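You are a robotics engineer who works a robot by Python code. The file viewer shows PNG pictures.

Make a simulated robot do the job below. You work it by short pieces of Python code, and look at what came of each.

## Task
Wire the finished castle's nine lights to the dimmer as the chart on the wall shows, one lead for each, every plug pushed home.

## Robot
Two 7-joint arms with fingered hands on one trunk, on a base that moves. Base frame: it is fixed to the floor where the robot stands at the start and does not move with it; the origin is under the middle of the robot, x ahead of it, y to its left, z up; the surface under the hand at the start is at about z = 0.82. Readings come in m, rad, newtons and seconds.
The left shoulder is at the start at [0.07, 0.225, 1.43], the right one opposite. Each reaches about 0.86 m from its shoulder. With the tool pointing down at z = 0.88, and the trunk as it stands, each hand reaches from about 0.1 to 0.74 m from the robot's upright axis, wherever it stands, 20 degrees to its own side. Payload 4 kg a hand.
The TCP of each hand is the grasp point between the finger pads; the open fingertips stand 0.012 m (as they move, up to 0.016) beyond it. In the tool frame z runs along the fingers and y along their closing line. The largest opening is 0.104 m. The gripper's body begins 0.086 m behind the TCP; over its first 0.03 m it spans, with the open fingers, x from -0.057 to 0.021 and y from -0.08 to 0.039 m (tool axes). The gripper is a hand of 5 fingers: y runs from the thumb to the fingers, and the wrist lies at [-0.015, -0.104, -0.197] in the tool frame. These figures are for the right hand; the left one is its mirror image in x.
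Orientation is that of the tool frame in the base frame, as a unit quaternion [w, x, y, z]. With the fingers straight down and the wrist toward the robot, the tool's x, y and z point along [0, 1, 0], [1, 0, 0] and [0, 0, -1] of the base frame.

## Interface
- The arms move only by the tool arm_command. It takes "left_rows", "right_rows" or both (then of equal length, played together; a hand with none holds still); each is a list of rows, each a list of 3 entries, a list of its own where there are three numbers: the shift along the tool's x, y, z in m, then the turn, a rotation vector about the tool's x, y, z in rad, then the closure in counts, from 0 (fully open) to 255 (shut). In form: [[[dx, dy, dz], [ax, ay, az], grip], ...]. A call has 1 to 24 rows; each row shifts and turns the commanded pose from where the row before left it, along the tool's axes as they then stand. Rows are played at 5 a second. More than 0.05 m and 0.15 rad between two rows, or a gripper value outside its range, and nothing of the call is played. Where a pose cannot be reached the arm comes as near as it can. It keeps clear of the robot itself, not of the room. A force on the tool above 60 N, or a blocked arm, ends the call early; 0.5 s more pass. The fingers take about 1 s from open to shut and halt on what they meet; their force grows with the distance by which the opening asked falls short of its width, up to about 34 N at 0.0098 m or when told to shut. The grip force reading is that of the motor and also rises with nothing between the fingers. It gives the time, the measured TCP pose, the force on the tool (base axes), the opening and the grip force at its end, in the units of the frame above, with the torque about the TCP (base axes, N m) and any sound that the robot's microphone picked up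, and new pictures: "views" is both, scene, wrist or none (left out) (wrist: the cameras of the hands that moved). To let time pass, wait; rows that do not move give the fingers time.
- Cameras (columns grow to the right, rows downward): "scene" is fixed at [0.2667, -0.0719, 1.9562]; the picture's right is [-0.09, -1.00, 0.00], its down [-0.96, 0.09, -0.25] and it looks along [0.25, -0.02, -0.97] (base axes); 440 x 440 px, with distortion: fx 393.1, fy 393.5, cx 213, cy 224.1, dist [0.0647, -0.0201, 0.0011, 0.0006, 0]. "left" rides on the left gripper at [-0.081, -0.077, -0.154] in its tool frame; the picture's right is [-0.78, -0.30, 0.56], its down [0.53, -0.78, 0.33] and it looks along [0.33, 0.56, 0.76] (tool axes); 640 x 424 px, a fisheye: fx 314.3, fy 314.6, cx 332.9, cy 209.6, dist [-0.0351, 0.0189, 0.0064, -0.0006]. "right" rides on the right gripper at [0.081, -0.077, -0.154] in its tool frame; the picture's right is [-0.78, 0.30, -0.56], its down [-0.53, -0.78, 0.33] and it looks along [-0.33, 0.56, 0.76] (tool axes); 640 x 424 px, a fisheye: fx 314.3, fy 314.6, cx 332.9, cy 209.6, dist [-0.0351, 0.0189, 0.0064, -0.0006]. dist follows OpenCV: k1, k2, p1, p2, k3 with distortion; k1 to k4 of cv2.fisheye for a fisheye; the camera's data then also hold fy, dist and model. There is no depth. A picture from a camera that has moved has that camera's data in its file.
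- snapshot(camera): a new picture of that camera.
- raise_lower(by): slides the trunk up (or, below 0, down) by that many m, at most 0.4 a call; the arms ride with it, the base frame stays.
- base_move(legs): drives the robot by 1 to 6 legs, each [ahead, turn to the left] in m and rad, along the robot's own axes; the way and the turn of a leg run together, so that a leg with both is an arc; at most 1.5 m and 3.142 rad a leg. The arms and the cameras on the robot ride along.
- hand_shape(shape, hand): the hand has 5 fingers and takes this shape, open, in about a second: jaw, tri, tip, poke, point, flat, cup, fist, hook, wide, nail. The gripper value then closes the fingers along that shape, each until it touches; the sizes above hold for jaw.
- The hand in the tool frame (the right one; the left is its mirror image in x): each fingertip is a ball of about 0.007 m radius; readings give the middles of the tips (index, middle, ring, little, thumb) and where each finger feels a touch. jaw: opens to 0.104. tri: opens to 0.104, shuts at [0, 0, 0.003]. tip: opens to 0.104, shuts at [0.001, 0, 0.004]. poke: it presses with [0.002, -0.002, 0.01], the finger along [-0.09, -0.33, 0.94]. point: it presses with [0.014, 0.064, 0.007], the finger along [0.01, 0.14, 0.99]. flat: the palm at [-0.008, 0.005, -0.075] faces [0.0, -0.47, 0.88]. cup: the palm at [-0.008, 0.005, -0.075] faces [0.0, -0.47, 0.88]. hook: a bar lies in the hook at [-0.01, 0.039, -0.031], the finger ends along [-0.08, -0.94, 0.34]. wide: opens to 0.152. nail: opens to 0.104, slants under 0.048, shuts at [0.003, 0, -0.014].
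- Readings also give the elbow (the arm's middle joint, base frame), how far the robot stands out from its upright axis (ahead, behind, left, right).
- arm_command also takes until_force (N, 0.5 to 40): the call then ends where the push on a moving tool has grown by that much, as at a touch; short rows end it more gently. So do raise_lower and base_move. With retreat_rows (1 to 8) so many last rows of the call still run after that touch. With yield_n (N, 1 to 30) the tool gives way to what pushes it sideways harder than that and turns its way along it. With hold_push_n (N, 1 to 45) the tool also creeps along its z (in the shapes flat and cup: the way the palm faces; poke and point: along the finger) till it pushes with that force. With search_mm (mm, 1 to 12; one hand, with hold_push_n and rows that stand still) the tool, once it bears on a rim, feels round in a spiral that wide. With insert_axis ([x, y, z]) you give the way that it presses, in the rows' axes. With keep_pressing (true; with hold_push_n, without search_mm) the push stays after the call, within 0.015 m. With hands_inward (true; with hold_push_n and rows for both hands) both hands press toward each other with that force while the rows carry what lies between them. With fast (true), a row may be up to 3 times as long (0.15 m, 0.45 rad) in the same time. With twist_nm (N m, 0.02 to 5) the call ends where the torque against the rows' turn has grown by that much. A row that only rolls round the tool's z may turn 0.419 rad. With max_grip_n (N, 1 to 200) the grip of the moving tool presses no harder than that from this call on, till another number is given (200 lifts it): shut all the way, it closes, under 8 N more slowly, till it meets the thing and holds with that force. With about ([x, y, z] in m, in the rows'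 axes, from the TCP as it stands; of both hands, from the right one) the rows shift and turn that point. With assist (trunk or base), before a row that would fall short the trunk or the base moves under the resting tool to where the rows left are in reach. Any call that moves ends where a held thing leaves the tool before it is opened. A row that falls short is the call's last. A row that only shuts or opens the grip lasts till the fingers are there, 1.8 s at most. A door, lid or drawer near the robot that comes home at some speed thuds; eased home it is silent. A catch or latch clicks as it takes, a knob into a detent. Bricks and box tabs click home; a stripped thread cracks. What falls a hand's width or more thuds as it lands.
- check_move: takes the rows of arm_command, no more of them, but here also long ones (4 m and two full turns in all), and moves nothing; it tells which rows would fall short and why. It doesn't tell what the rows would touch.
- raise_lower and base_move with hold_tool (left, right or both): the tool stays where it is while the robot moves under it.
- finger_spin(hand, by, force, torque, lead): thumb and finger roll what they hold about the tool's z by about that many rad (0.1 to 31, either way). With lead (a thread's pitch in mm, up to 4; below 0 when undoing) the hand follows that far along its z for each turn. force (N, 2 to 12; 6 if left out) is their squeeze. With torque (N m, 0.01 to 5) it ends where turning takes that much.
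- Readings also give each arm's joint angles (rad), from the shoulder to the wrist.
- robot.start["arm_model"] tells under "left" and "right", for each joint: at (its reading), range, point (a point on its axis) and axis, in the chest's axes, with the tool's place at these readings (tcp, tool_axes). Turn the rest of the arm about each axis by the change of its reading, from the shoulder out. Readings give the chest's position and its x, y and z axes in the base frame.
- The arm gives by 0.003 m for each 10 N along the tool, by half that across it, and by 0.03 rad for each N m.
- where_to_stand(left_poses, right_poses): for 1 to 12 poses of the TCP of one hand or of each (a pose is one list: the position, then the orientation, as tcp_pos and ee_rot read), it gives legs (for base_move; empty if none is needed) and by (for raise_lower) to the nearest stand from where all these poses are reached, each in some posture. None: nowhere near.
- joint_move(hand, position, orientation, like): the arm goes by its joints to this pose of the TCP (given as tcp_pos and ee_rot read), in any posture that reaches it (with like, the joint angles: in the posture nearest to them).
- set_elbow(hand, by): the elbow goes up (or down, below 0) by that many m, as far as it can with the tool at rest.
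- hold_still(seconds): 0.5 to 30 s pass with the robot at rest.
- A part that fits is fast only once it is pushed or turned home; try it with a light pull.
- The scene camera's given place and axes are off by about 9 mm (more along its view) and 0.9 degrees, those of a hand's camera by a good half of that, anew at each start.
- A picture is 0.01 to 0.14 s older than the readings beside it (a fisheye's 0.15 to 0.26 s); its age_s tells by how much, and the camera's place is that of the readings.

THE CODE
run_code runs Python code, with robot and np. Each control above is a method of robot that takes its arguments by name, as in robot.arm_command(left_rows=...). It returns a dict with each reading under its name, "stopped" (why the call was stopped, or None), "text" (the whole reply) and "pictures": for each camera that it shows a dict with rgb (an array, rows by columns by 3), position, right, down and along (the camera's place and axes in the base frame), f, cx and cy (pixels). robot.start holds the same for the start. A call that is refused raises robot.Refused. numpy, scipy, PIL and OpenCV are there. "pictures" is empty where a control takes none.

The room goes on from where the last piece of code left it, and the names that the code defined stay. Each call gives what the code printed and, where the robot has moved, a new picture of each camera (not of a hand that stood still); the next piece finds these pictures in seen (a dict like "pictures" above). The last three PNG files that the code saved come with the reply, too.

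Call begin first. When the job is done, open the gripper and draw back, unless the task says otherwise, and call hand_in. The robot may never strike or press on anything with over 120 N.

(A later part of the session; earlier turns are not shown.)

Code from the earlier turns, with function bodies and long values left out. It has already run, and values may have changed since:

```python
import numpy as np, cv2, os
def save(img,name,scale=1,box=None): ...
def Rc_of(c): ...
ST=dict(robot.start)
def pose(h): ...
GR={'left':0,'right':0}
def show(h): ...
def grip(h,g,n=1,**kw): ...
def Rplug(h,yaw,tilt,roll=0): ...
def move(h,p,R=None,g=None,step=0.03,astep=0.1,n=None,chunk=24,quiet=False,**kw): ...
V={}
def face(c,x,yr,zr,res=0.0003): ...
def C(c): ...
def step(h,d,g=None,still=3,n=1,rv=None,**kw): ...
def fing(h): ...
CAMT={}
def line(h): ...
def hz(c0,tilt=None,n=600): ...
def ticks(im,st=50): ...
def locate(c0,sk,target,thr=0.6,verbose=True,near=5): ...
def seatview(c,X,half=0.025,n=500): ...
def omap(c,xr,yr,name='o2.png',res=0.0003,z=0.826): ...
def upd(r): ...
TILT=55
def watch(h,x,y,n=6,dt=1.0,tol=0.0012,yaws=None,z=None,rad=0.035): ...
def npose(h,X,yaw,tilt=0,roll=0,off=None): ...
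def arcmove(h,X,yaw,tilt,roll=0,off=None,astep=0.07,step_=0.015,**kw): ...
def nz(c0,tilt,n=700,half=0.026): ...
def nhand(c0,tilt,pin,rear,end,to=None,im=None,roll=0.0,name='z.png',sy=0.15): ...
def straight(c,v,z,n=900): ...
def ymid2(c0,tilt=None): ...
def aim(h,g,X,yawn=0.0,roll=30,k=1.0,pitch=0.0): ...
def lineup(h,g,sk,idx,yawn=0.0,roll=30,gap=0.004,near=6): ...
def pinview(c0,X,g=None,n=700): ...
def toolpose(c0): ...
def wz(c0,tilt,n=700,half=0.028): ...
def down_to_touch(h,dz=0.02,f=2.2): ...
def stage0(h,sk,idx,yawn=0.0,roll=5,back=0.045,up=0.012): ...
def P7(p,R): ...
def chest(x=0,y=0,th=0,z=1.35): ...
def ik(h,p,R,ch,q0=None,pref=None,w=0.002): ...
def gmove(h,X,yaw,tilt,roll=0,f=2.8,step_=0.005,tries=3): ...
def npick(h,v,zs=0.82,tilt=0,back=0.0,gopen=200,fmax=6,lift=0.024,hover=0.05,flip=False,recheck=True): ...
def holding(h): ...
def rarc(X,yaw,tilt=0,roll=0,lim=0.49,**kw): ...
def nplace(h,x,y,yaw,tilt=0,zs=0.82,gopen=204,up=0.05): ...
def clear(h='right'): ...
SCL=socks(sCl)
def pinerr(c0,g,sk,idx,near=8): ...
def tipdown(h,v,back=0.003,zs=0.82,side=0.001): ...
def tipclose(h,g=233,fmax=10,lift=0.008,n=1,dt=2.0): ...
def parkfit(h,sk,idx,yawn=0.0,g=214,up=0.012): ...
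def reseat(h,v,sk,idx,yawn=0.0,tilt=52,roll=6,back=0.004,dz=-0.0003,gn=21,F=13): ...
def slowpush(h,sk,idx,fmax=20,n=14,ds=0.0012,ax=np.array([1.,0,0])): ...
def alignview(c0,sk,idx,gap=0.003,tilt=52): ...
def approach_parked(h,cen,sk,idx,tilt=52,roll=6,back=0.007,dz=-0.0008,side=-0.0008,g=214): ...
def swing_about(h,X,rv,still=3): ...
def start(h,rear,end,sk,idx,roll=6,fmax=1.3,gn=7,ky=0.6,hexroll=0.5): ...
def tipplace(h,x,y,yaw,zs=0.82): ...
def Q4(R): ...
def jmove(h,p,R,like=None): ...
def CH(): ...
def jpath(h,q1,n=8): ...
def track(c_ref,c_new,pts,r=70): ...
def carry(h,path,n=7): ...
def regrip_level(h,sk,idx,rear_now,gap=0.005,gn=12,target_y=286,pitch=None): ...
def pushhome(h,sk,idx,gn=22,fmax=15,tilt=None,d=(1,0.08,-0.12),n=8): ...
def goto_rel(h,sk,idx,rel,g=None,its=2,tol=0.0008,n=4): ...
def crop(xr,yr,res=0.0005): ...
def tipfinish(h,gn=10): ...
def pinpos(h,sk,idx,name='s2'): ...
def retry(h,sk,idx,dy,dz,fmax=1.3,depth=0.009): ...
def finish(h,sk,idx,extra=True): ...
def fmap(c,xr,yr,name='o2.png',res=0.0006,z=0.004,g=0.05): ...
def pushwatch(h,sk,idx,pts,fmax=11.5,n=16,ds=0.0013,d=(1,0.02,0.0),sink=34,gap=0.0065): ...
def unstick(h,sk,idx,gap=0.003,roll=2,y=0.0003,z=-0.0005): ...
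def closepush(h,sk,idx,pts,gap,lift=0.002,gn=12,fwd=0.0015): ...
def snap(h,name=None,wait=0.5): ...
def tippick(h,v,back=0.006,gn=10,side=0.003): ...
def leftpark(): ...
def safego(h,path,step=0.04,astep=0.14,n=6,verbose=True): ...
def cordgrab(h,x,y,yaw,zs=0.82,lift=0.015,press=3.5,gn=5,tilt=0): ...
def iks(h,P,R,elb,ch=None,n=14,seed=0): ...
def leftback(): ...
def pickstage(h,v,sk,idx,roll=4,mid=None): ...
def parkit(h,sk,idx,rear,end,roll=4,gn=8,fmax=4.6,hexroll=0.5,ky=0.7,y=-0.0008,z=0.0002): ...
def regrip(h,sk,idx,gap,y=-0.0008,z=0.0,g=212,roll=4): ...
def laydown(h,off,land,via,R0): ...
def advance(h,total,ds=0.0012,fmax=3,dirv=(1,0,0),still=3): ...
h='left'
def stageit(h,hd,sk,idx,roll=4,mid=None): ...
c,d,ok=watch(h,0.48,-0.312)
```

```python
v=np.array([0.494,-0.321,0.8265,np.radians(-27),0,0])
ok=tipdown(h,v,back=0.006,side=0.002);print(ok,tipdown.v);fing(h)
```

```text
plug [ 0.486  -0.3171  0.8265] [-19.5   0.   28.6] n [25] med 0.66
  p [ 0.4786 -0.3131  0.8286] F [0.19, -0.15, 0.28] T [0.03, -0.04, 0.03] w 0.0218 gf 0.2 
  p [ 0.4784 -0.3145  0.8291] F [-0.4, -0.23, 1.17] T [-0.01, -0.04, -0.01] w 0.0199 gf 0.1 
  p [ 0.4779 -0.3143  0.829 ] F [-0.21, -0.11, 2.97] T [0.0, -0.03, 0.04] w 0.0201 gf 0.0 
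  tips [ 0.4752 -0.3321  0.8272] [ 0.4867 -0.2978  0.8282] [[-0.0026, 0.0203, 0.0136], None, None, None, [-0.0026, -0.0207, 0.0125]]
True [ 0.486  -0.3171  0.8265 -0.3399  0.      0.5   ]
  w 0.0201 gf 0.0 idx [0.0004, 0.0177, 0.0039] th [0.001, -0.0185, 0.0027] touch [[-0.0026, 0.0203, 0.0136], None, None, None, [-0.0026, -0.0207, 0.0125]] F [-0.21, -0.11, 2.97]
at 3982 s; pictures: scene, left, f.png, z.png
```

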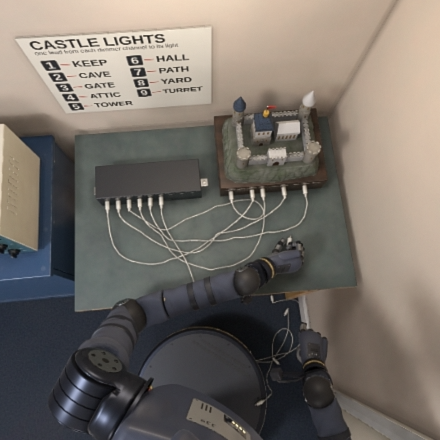

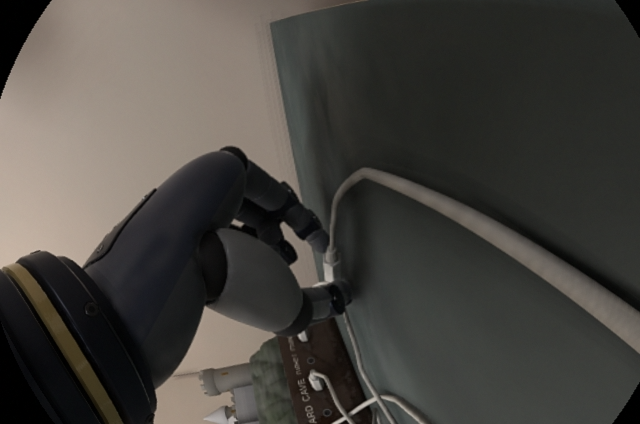

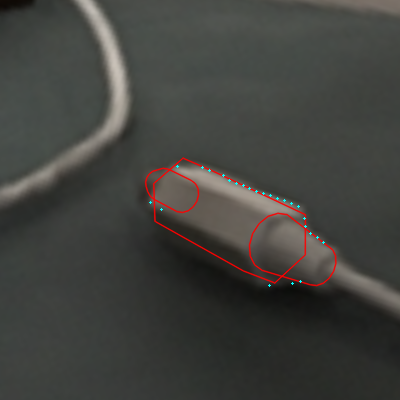

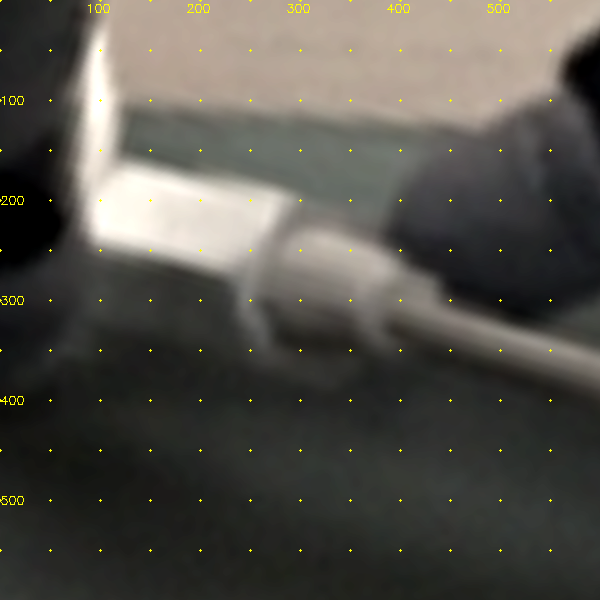

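```python
ok=tipfinish(h,10);print(ok)
if ok:
    grip(h,255,2);print(stageit(h,-20,SCL,1,roll=3,mid=[([0.54,-0.23,0.878],Rplug(h,-8,53,3))]));show(h)
```

```text
p [ 0.478  -0.3146  0.8293] F [0.06, -0.38, 2.8] T [-0.02, 0.01, -0.03] w 0.0145 gf 10.0 
  p [ 0.4798 -0.3129  0.8373] F [-0.18, 0.42, 0.16] T [0.0, -0.01, -0.02] w 0.0155 gf 4.5 
  w 0.0155 gf 4.5 idx [0.0, 0.0109, 0.003] th [0.0, -0.0116, 0.0022] touch [[-0.001, 0.0056, 0.0034], None, None, None, [-0.0021, -0.0065, 0.0032]] F [-0.18, 0.42, 0.16]
True
  w 0.0147 gf 4.2 idx [0.0, 0.0109, 0.003] th [0.0, -0.0125, 0.0012] touch [[-0.0006, 0.0066, 0.0034], None, None, None, [-0.0008, -0.0057, 0.0019]] F [-0.14, 0.09, -0.05]
[0.223, 0.419, -0.546, 1.897, -0.094, -0.935, -0.562]
   left elbow [0.3258, 0.2007, 0.9398] wrist [ 0.429 -0.089  1.004] cam [ 0.409 -0.11   0.9  ] tcp [ 0.581 -0.186  0.874]
True
left t=3998.0 p [ 0.5811 -0.1865  0.8738] F [0.  0.1 0.4] w 0.014 gf 4.3 elb [0.3258 0.2007 0.9398] out [0.603, 0.27, 0.424, 0.497] stop None
at 3999 s; pictures: scene, left, n.png, z.png
```

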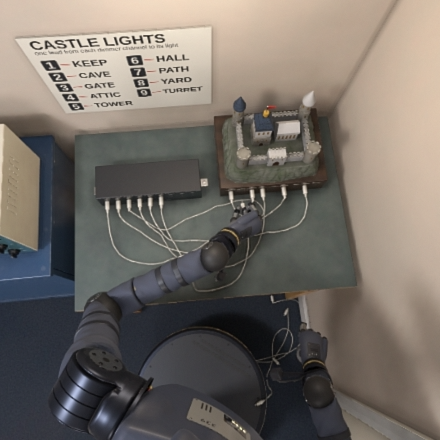

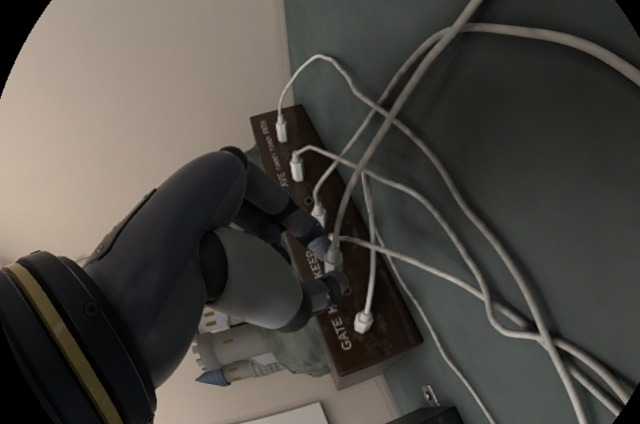

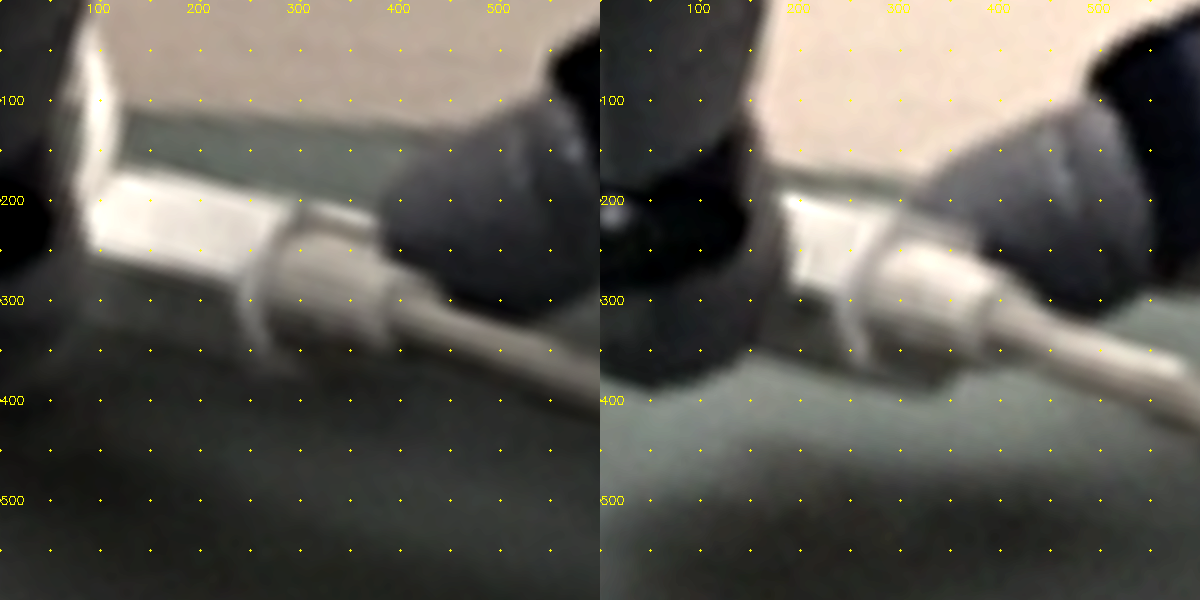

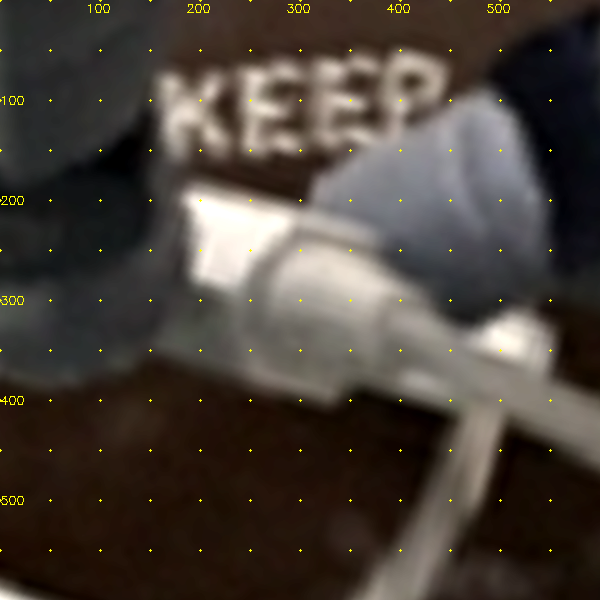

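```python
rear,end=(318,300),(400,332)
res=start(h,rear,end,SCL,1,roll=3,gn=10,hexroll=0.0,ky=0.7);q,c=pinpos(h,SCL,1);print(res,(q*1000).round(1));fing(h)
```

```text
track [(3, 2, 0.97), (9, 5, 0.98)]
centre [ 5.3  0.4 -1.9] yaw,pitch [2.7 4.5] pin [26.5  1.5 -0.2] axis above tips -0.9, centre ahead of tips 3.5
no rings
  track [(0, 0, 0.97), (0, -3, 0.91)]
  err mm [ 1.5 -0.2 -1.8]
no rings
  err mm [ 0.8  0.  -0.7]
  p [ 0.6139 -0.1901  0.8627] F [0.32, -0.18, 0.14] T [-0.02, 0.0, 0.01] w 0.0138 gf 4.8 
  p [ 0.614  -0.1891  0.8633] F [-0.13, 0.21, -0.3] T [0.01, -0.01, 0.0] w 0.0138 gf 4.7 
  p [ 0.6153 -0.19    0.8635] F [-1.44, 0.41, 0.3] T [0.0, -0.01, 0.01] w 0.0139 gf 4.6 
no rings
force pin past first touch (mm) [ 2.6  0.3 -0.5]
no rings
  ideal rear,end [[273.0, 278.0], [354.0, 309.0]] TCP-socket [-23.9  -1.5   1.4]
no rings
force [ 2.5 -0.8 -0.4]
  w 0.0139 gf 4.6 idx [0.0, 0.0109, 0.003] th [0.0002, -0.0123, 0.002] touch [[-0.0009, 0.0062, 0.0039], None, None, None, [-0.001, -0.0056, 0.0036]] F [-1.44, 0.41, 0.3]
at 4013 s; pictures: scene, left, f.png, z.png
```

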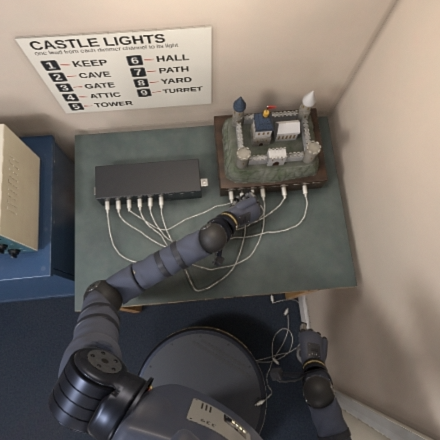

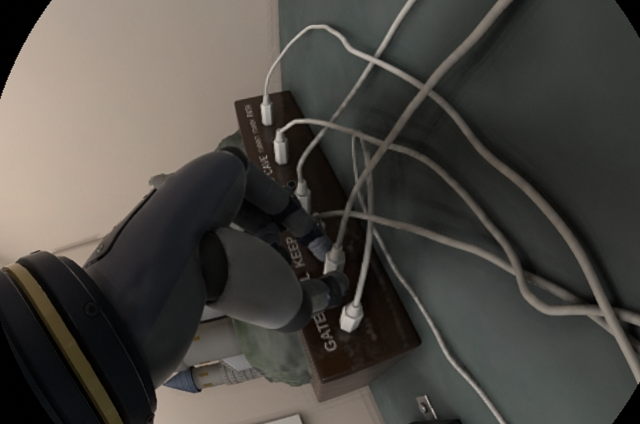

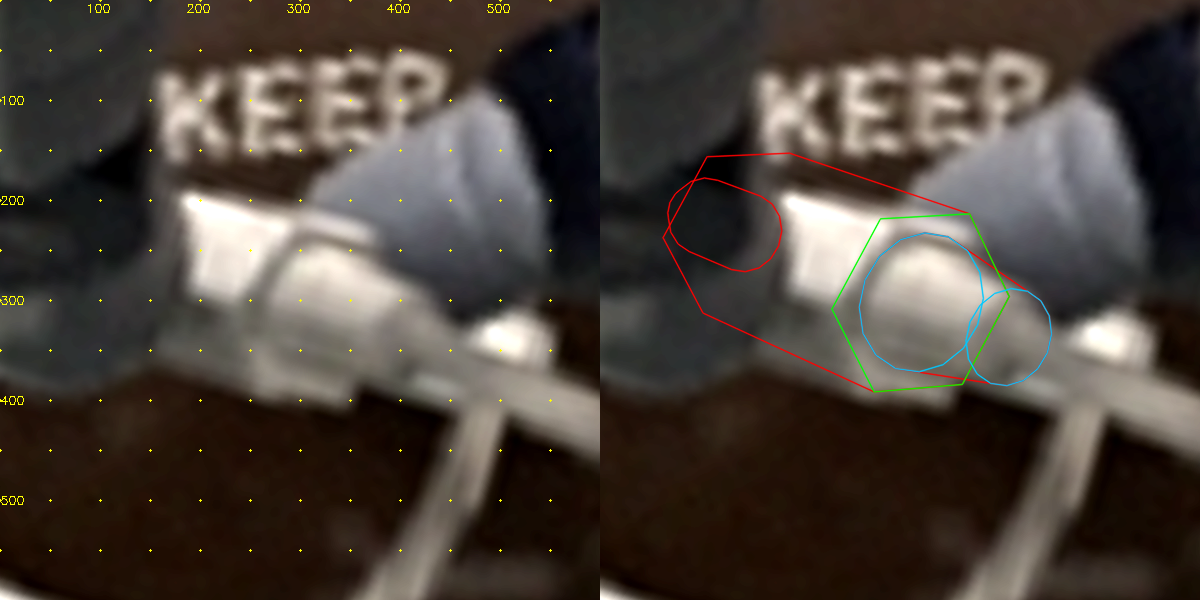

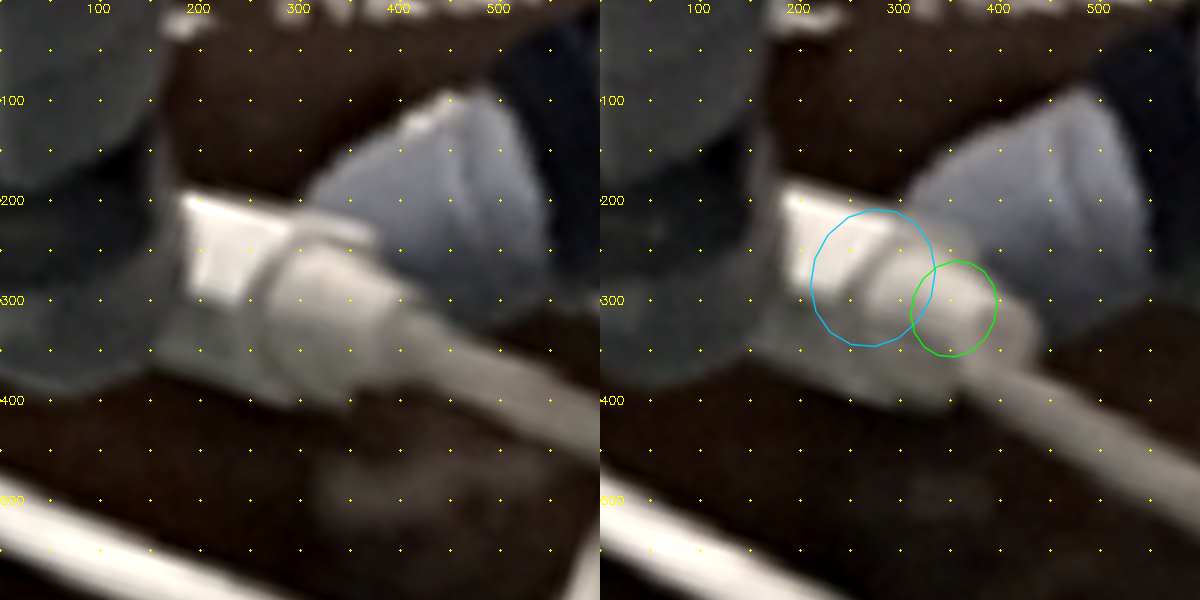

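```python
def refcam(c0,sk,idx):
    p,R=locate(c0,sk,idx,near=8,verbose=True);c=dict(C(c0));R0=Rc_of(c0)@CAMT[c0['hand']][1].T;p0=np.array(c0['position'])-R0@CAMT[c0['hand']][0]
    c['position']=c['position']+(p-p0);return c
ims=[]
for k in ['C0','C1','C2','C9','K1','K2']:
    c0=V[k];print(k,c0['hand'],np.round(c0['tcp'],3))
for k in ['C0','C1','C2','s2']:
    c=refcam(V[k],SCL,1);im=face(c,0.6405,(-0.33,-0.12),(0.835,0.895),res=0.0002).copy()
    for X in SCL:
        cv2.circle(im,(int((-0.12-X[1])/0.0002),int((0.895-X[2])/0.0002)),4,(255,0,0),1)
    ims.append(im)
save(np.vstack(ims),'o.png')
```

```text
C0 left [0.558 0.129 0.921]
C1 left [0.57  0.131 0.92 ]
C2 left [0.57  0.131 0.92 ]
C9 left [0.61  0.131 0.922]
K1 left [ 0.579 -0.219  0.909]
K2 left [ 0.55  -0.221  0.941]
no rings
no rings
no rings
no rings
at 4013 s; pictures: o.png
```

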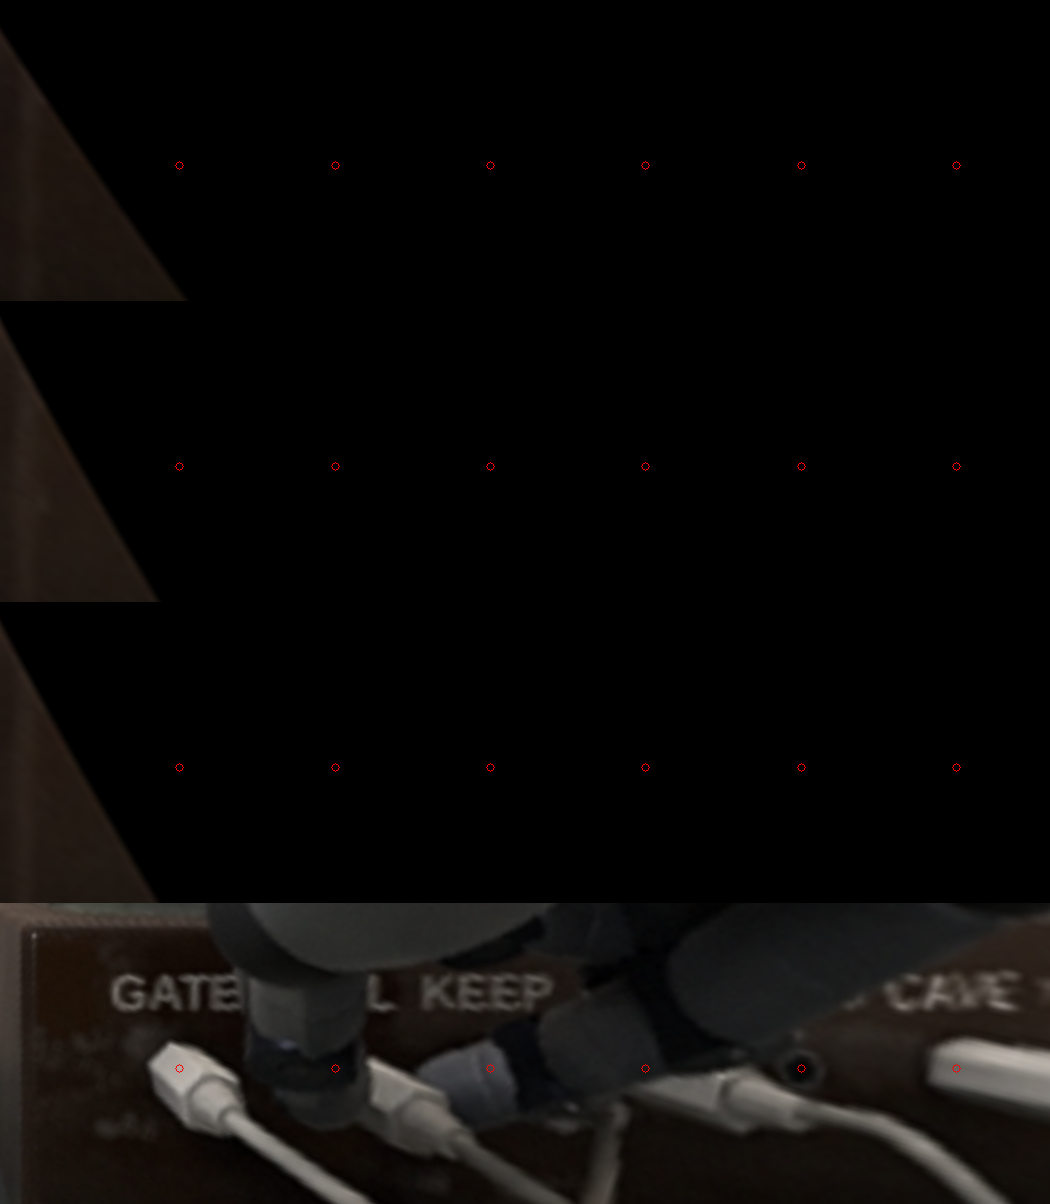

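```python
ok=pushwatch(h,SCL,1,[(318,310),(388,343)],fmax=5.6,sink=26,d=(1,0.03,-0.05));fing(h)
```

```text
no rings
  ideal rear,end [[296.0, 289.0], [379.0, 321.0]] TCP-socket [-24.2  -1.6   1.5]
  p [ 0.6151 -0.1889  0.8634] F [-1.4, 0.58, 0.12] T [0.02, -0.02, 0.02] w 0.0139 gf 4.8 
  track [(3, 1, 0.98), (3, 0, 0.99)]
  p [ 0.6181 -0.1898  0.8637] F [-2.43, 0.06, 0.35] T [0.0, 0.01, 0.03] w 0.0134 gf 7.5 
  track [(1, 16, 0.96), (3, 18, 0.99)]
  p [ 0.6191 -0.1899  0.8632] F [-2.04, 0.6, 0.42] T [0.02, 0.01, 0.01] w 0.0119 gf 9.9 
  track [(8, 44, 0.94), (3, 44, 0.95)]
  shifted 42.4
no rings
  ideal rear,end [[295.0, 304.0], [379.0, 337.0]] TCP-socket [-19.8  -2.9   1.8]
snap False
  w 0.0119 gf 9.9 idx [-0.0016, 0.0097, 0.003] th [-0.0005, -0.0112, 0.0025] touch [[-0.0018, 0.0051, 0.0043], None, None, None, [-0.0015, -0.0059, 0.0041]] F [-2.04, 0.6, 0.42]
at 4021 s; pictures: scene, left, n.png
```

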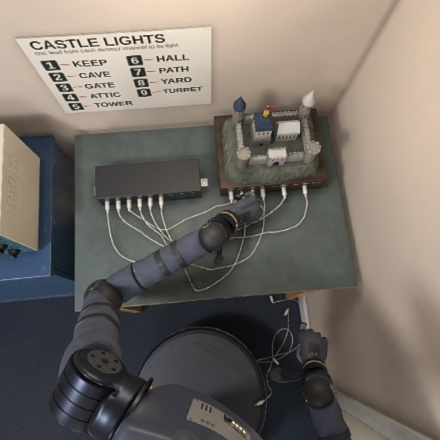

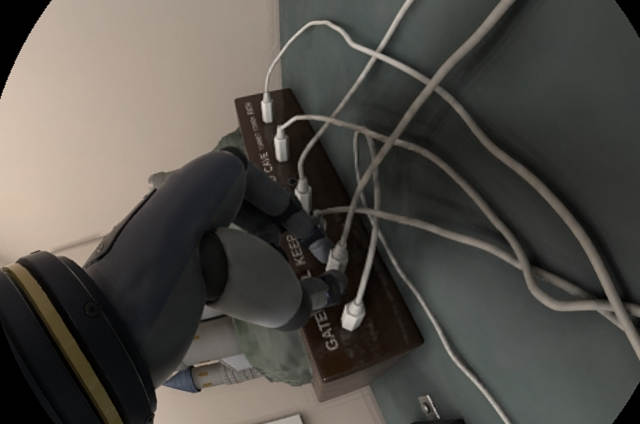

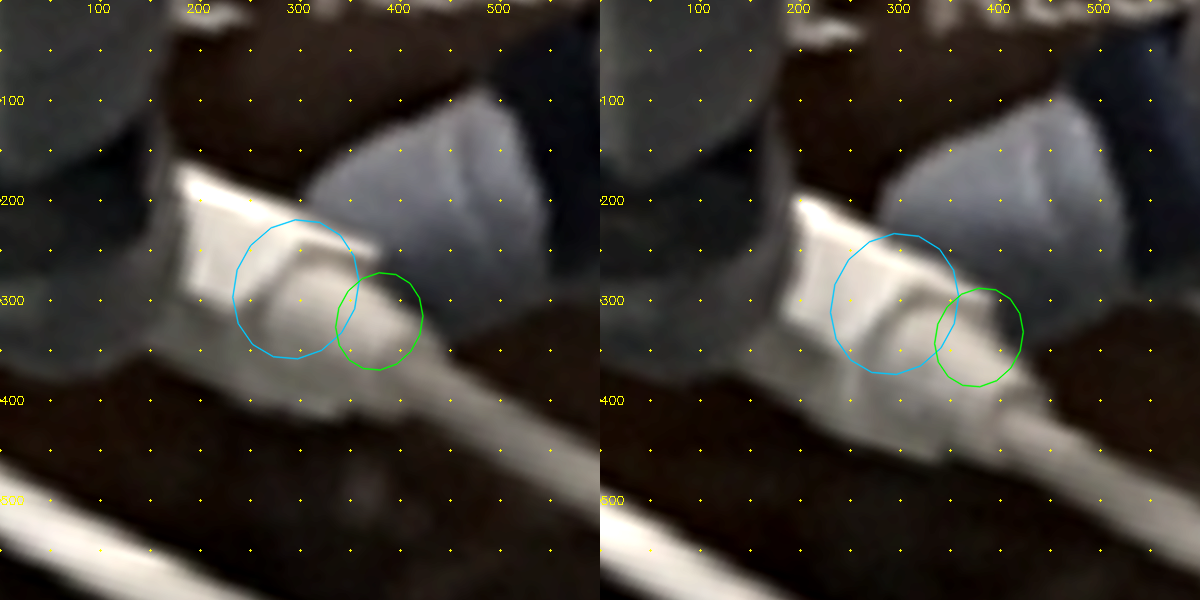

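```python
step(h,[-0.004,0,0],n=2,still=1);line(h)
step(h,[-0.02,0,-0.004],n=5,still=1);line(h);print(holding(h))
c=snap(h,'held',wait=0);save(ticks(hz(c)[0]),'z.png')
if holding(h):
    move(h,[0.54,-0.23,0.86],Rplug(h,-5,TILT,0),step=0.012,quiet=True);print(holding(h))
if holding(h):
    move(h,[0.485,-0.30,0.855],Rplug(h,-10,TILT,0),step=0.012,quiet=True);print(holding(h))
if holding(h):
    tipplace(h,0.475,-0.31,-10)
    c,d,ok=watch(h,0.485,-0.315);omap(c,(0.38,0.6),(-0.42,-0.2),res=0.0004)
```

```text
p [ 0.6163 -0.1909  0.8632] F None T [0.0, 0.02, -0.02] w 0.007 gf 4.3 
  p [ 0.5993 -0.1896  0.8585] F None T [-0.02, -0.02, -0.01] w 0.0 gf 6.2 stopped in row 6 (left hand): the held thing left the tool; the commanded pose is now the measured one
False
at 4027 s; pictures: scene, left, z.png
```

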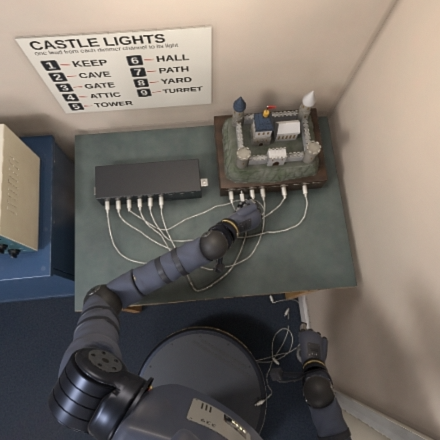

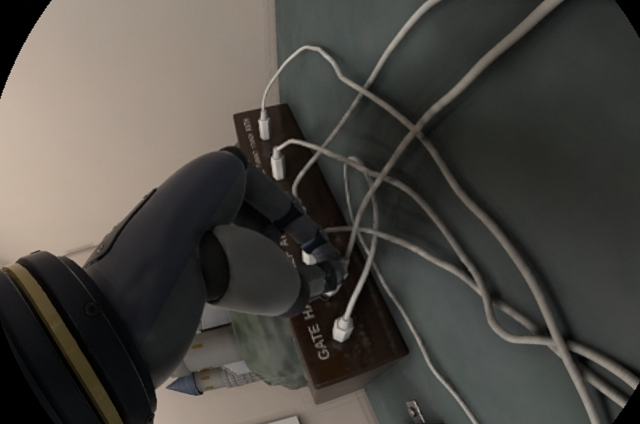

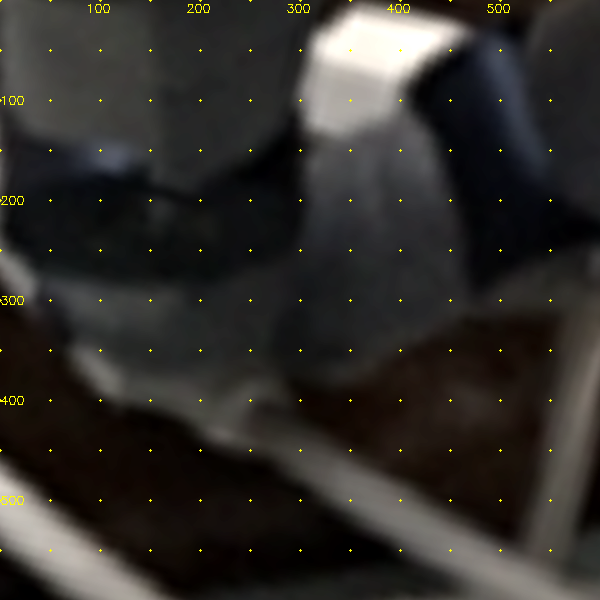

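```python
step(h,[0,0.0005,0.009],n=3,still=1);line(h)
step(h,[0,0,0.002],g=211,n=2,still=3);line(h)
c=snap(h,'s5',wait=0);save(np.hstack([alignview(c,SCL,1,0.0045,TILT)]),'z.png');save(seatview(c,SCL[1]),'f.png')
```

```text
p [ 0.5981 -0.1898  0.8673] F None T [0.01, 0.0, 0.02] w 0.0 gf 10.3 
  p [ 0.5994 -0.1882  0.8704] F [0.32, 0.1, 0.15] T [-0.01, 0.03, -0.03] w 0.0161 gf 0.0 
no rings
  ideal rear,end [[164.0, 342.0], [233.0, 373.0]] TCP-socket [-41.2  -1.6   8.4]
at 4033 s; pictures: scene, left, z.png, f.png
```

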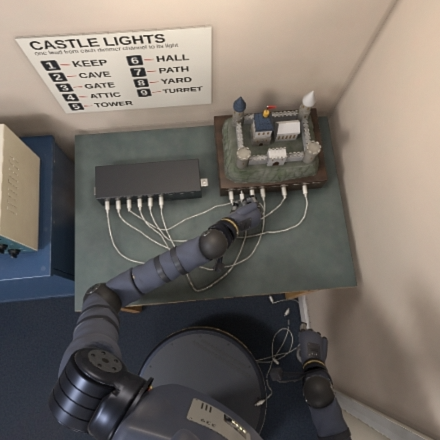

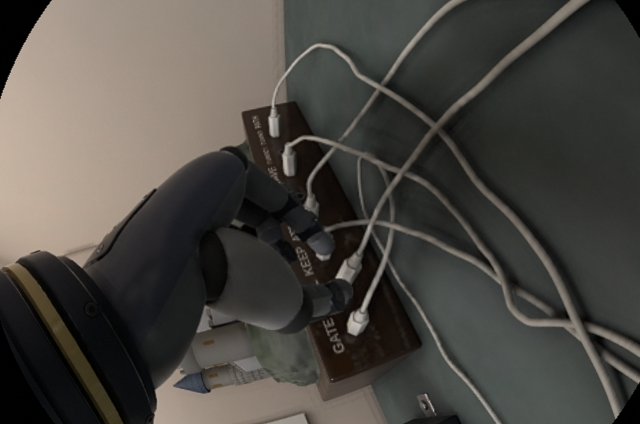

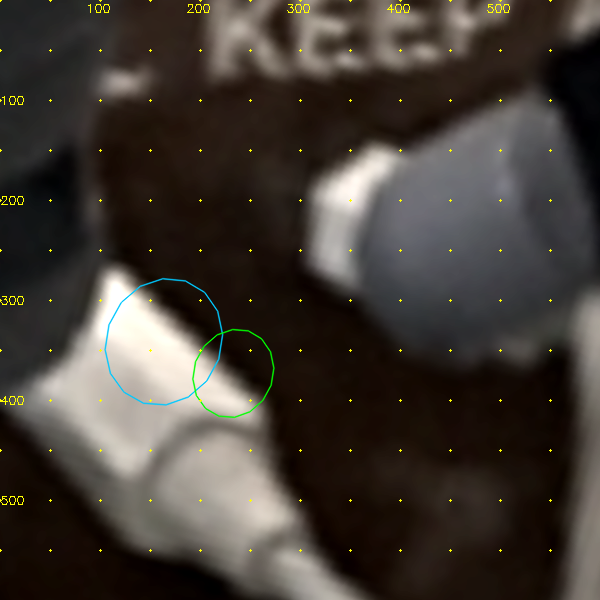

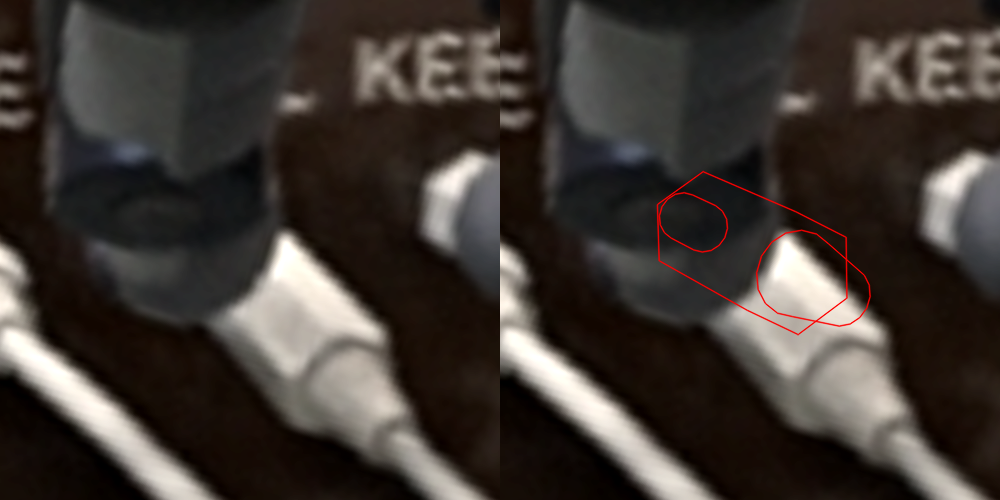

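```python
c=goto_rel(h,SCL,1,[-0.029,-0.0012,0.006],its=1)
step(h,[0,0,-0.006],n=3,still=2);line(h)
c=snap(h,wait=0);im1=alignview(c,SCL,1,0.0045,TILT)
if np.linalg.norm(ST[h+'_mean force'])<1.0:
    step(h,[0,0,-0.005],n=3,still=2);line(h)
c=snap(h,wait=0);im2=alignview(c,SCL,1,0.0045,TILT);fing(h)
save(np.hstack([im1,im2]),'z.png')
```

```text
no rings
  p [ 0.6107 -0.1894  0.8669] F [0.29, -0.25, -0.04] T [0.0, 0.03, 0.02] w 0.0162 gf 0.0 
no rings
  p [ 0.6102 -0.1883  0.8617] F [-0.44, 0.25, 0.27] T [0.01, 0.0, -0.01] w 0.0162 gf 0.1 
no rings
  ideal rear,end [[245.0, 212.0], [322.0, 239.0]] TCP-socket [-30.   -1.1  -1.8]
  p [ 0.6115 -0.1889  0.8561] F [-0.38, 0.72, 0.45] T [0.01, 0.0, -0.03] w 0.0165 gf 0.0 
no rings
  ideal rear,end [[225.0, 161.0], [303.0, 186.0]] TCP-socket [-29.6  -2.5  -5.2]
  w 0.0165 gf 0.0 idx [-0.0003, 0.0154, 0.0039] th [0.0003, -0.0172, 0.0031] touch [[0.0011, 0.0303, -0.0115], None, None, None, None] F [-0.38, 0.72, 0.45]
at 4041 s; pictures: scene, left, z.png
```

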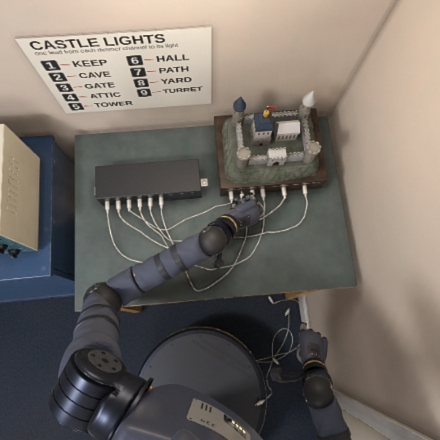

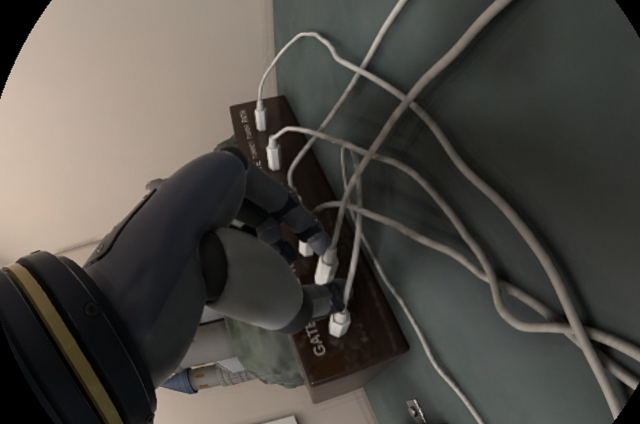

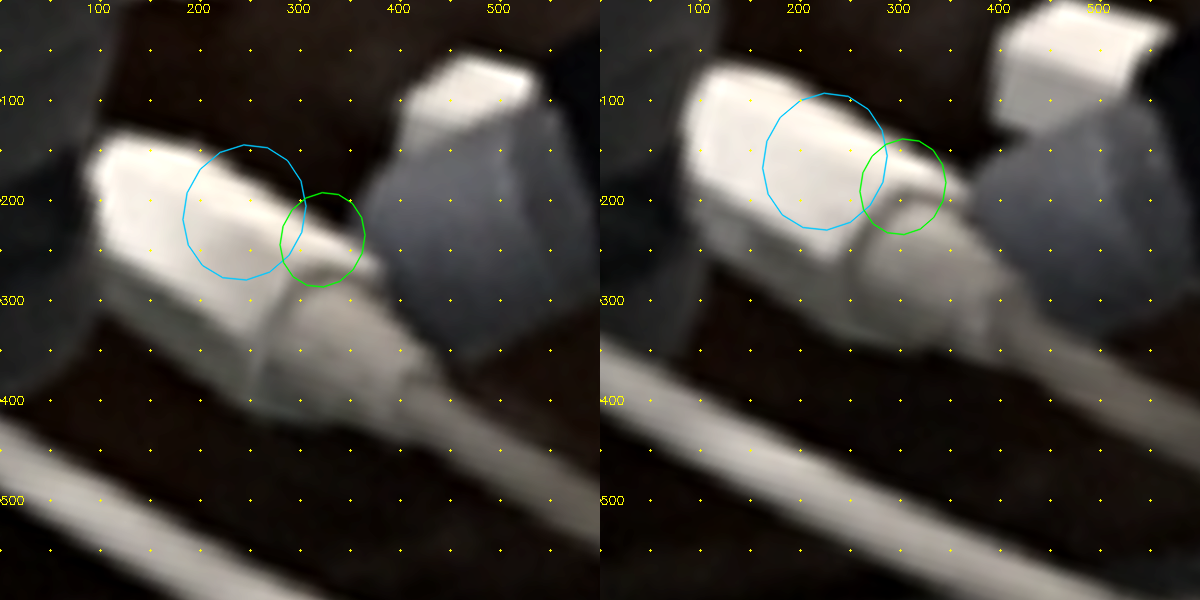

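```python
grip(h,226,2,max_grip_n=12);grip(h,238,2);line(h)
im1=alignview(snap(h,wait=0),SCL,1,0.0045,TILT)
grip(h,255,3);line(h);fing(h)
im2=alignview(snap(h,wait=0),SCL,1,0.0045,TILT)
if holding(h):
    step(h,[0.0008,0,0.003],n=2,still=2);line(h)
im3=alignview(snap(h,wait=0),SCL,1,0.0045,TILT)
save(np.hstack([im1,im2,im3]),'z.png')
```

```text
p [ 0.6117 -0.1892  0.8558] F [0.02, -0.08, -0.04] T [-0.01, 0.0, 0.0] w 0.0069 gf 0.0 
no rings
  ideal rear,end [[223.0, 158.0], [300.0, 183.0]] TCP-socket [-29.4  -2.7  -5.4]
  p [ 0.6117 -0.1891  0.8558] F [-0.09, 0.14, -0.09] T [0.05, 0.04, 0.03] w 0.0 gf 11.7 
  w 0.0 gf 11.7 idx [-0.0037, 0.0025, 0.0031] th [0.0005, -0.0061, 0.0031] touch None F [-0.09, 0.14, -0.09]
no rings
  ideal rear,end [[223.0, 158.0], [301.0, 183.0]] TCP-socket [-29.3  -2.7  -5.4]
no rings
  ideal rear,end [[223.0, 158.0], [301.0, 183.0]] TCP-socket [-29.3  -2.7  -5.4]
at 4049 s; pictures: scene, left, z.png
```

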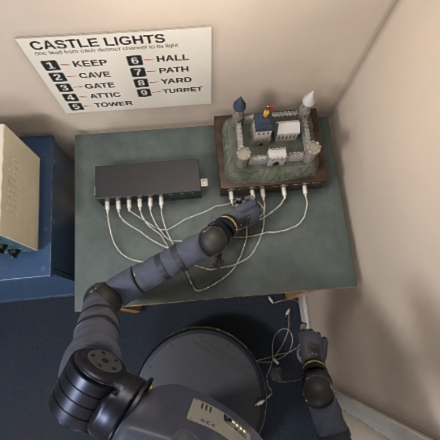

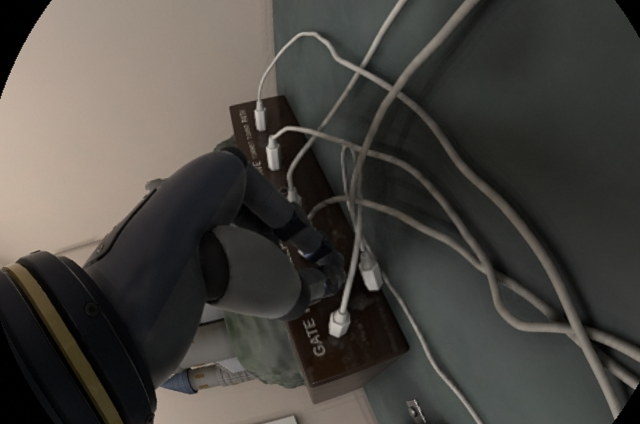

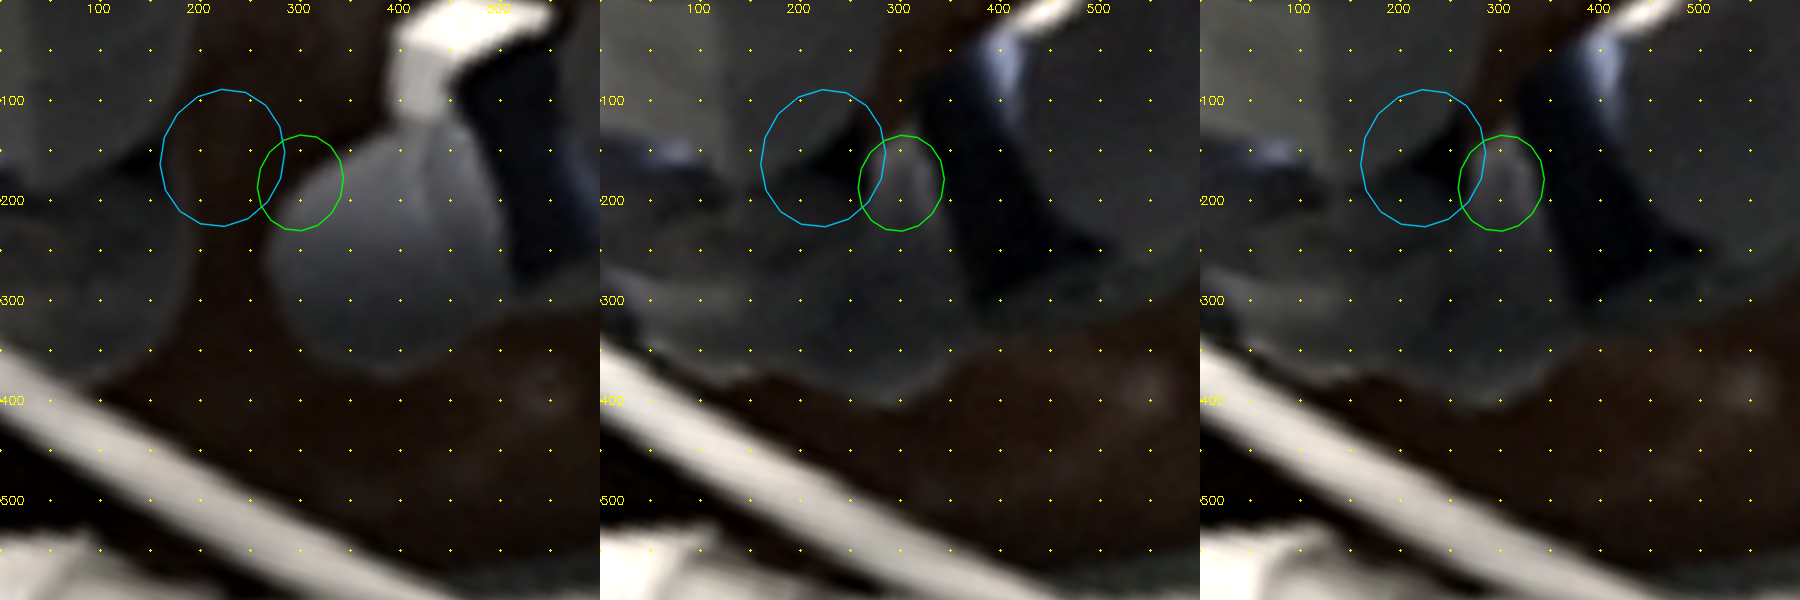

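```python
step(h,[-0.003,0,0.012],n=3,still=1)
move(h,[0.56,-0.19,0.90],Rplug(h,0,TILT,0),g=206,step=0.015,quiet=True)
move(h,[0.50,-0.19,0.95],Rplug(h,-20,25,10),step=0.025,astep=0.1,quiet=True);show(h)
c=snap(h,'N1');omap(c,(0.34,0.66),(-0.36,0.06),res=0.0005)
```

```text
left t=4056.4 p [ 0.4997 -0.1901  0.9493] F [-0.3  0.8  0.6] w 0.0179 gf 0.1 elb [0.4022 0.1588 0.9831] out [0.559, 0.27, 0.436, 0.497] stop None
at 4058 s; pictures: scene, left, o2.png
```

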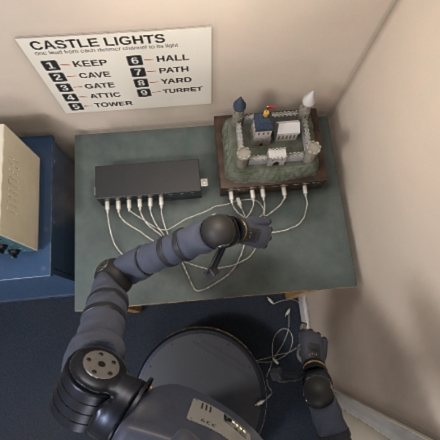

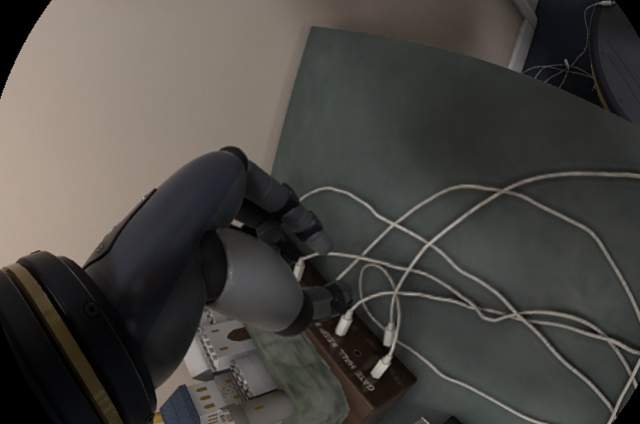

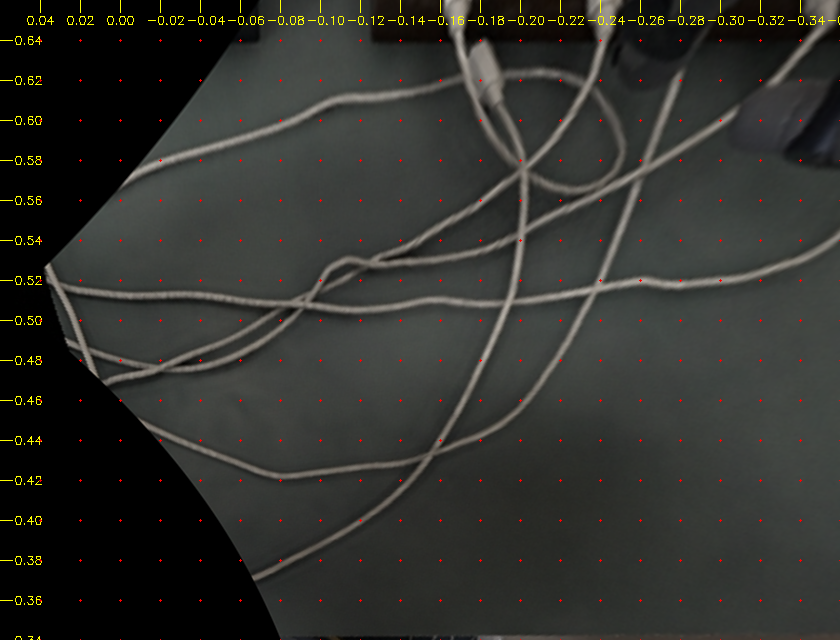

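```python
upd(robot.hand_shape(shape='nail',hand=h));GR[h]=216;grip(h,216,2)
arcmove(h,[0.472,-0.179,0.87],-24,0,astep=0.12);show(h)
c=snap(h,'N2');omap(c,(0.40,0.66),(-0.30,-0.08),res=0.0004)
```

```text
left t=4066.0 p [ 0.4748 -0.1792  0.8555] F [-0.2  0.4 -0.1] w 0.0162 gf 0.0 elb [0.3754 0.1621 0.9634] out [0.559, 0.27, 0.423, 0.497] stop None
at 4067 s; pictures: scene, left, o2.png
```

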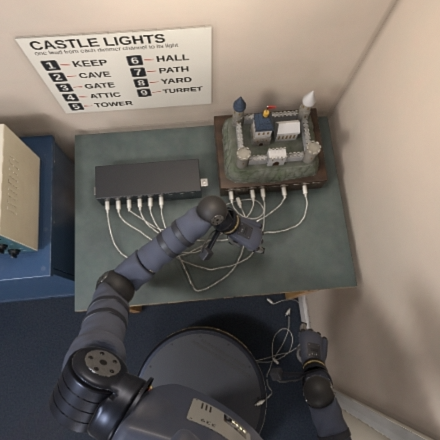

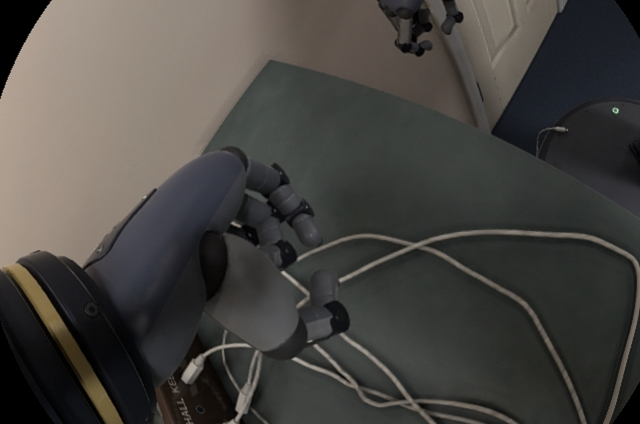

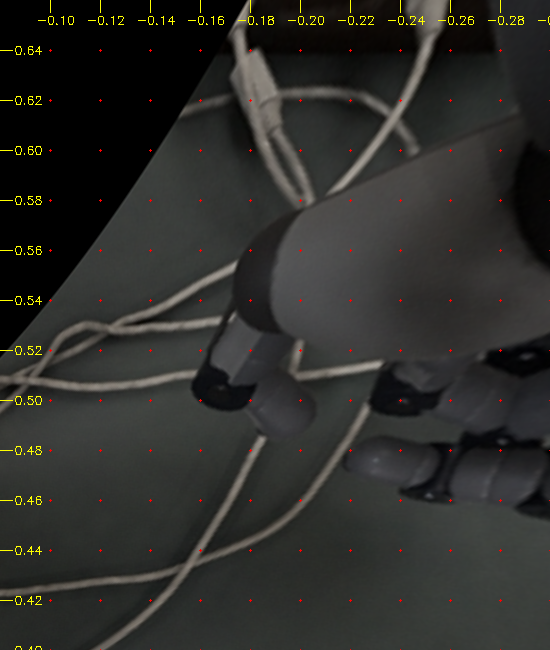

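```python
cordgrab(h,0.476,-0.180,-24,lift=0.03);show(h)
```

```text
p [ 0.4777 -0.1804  0.8135] F [-0.06, -0.07, 1.08] T [-0.02, -0.01, 0.0] w 0.0168 gf 0.1 
  touch [[-0.006, 0.0117, -0.0073], None, None, None, None]
[ 0.4683 -0.1944  0.8254] [ 0.4814 -0.166   0.8263]
  w 0.0002 gf 5.2 idx [-0.0041, 0.0041, -0.014] th [-0.0021, -0.0079, -0.0154] touch [[-0.0071, 0.0072, -0.007], None, None, None, None] F [-1.02, -0.84, 3.39]
  w 0.0002 gf 5.5 idx [-0.0041, 0.0041, -0.014] th [-0.0021, -0.0079, -0.0154] touch None F [-0.04, -0.07, -0.12]
left t=4080.3 p [ 0.4782 -0.1802  0.8426] F [0.2 0.  0.3] w 0.0002 gf 5.5 elb [0.3734 0.1645 0.9636] out [0.562, 0.27, 0.424, 0.497] stop None
at 4081 s; pictures: scene, left, n.png
```

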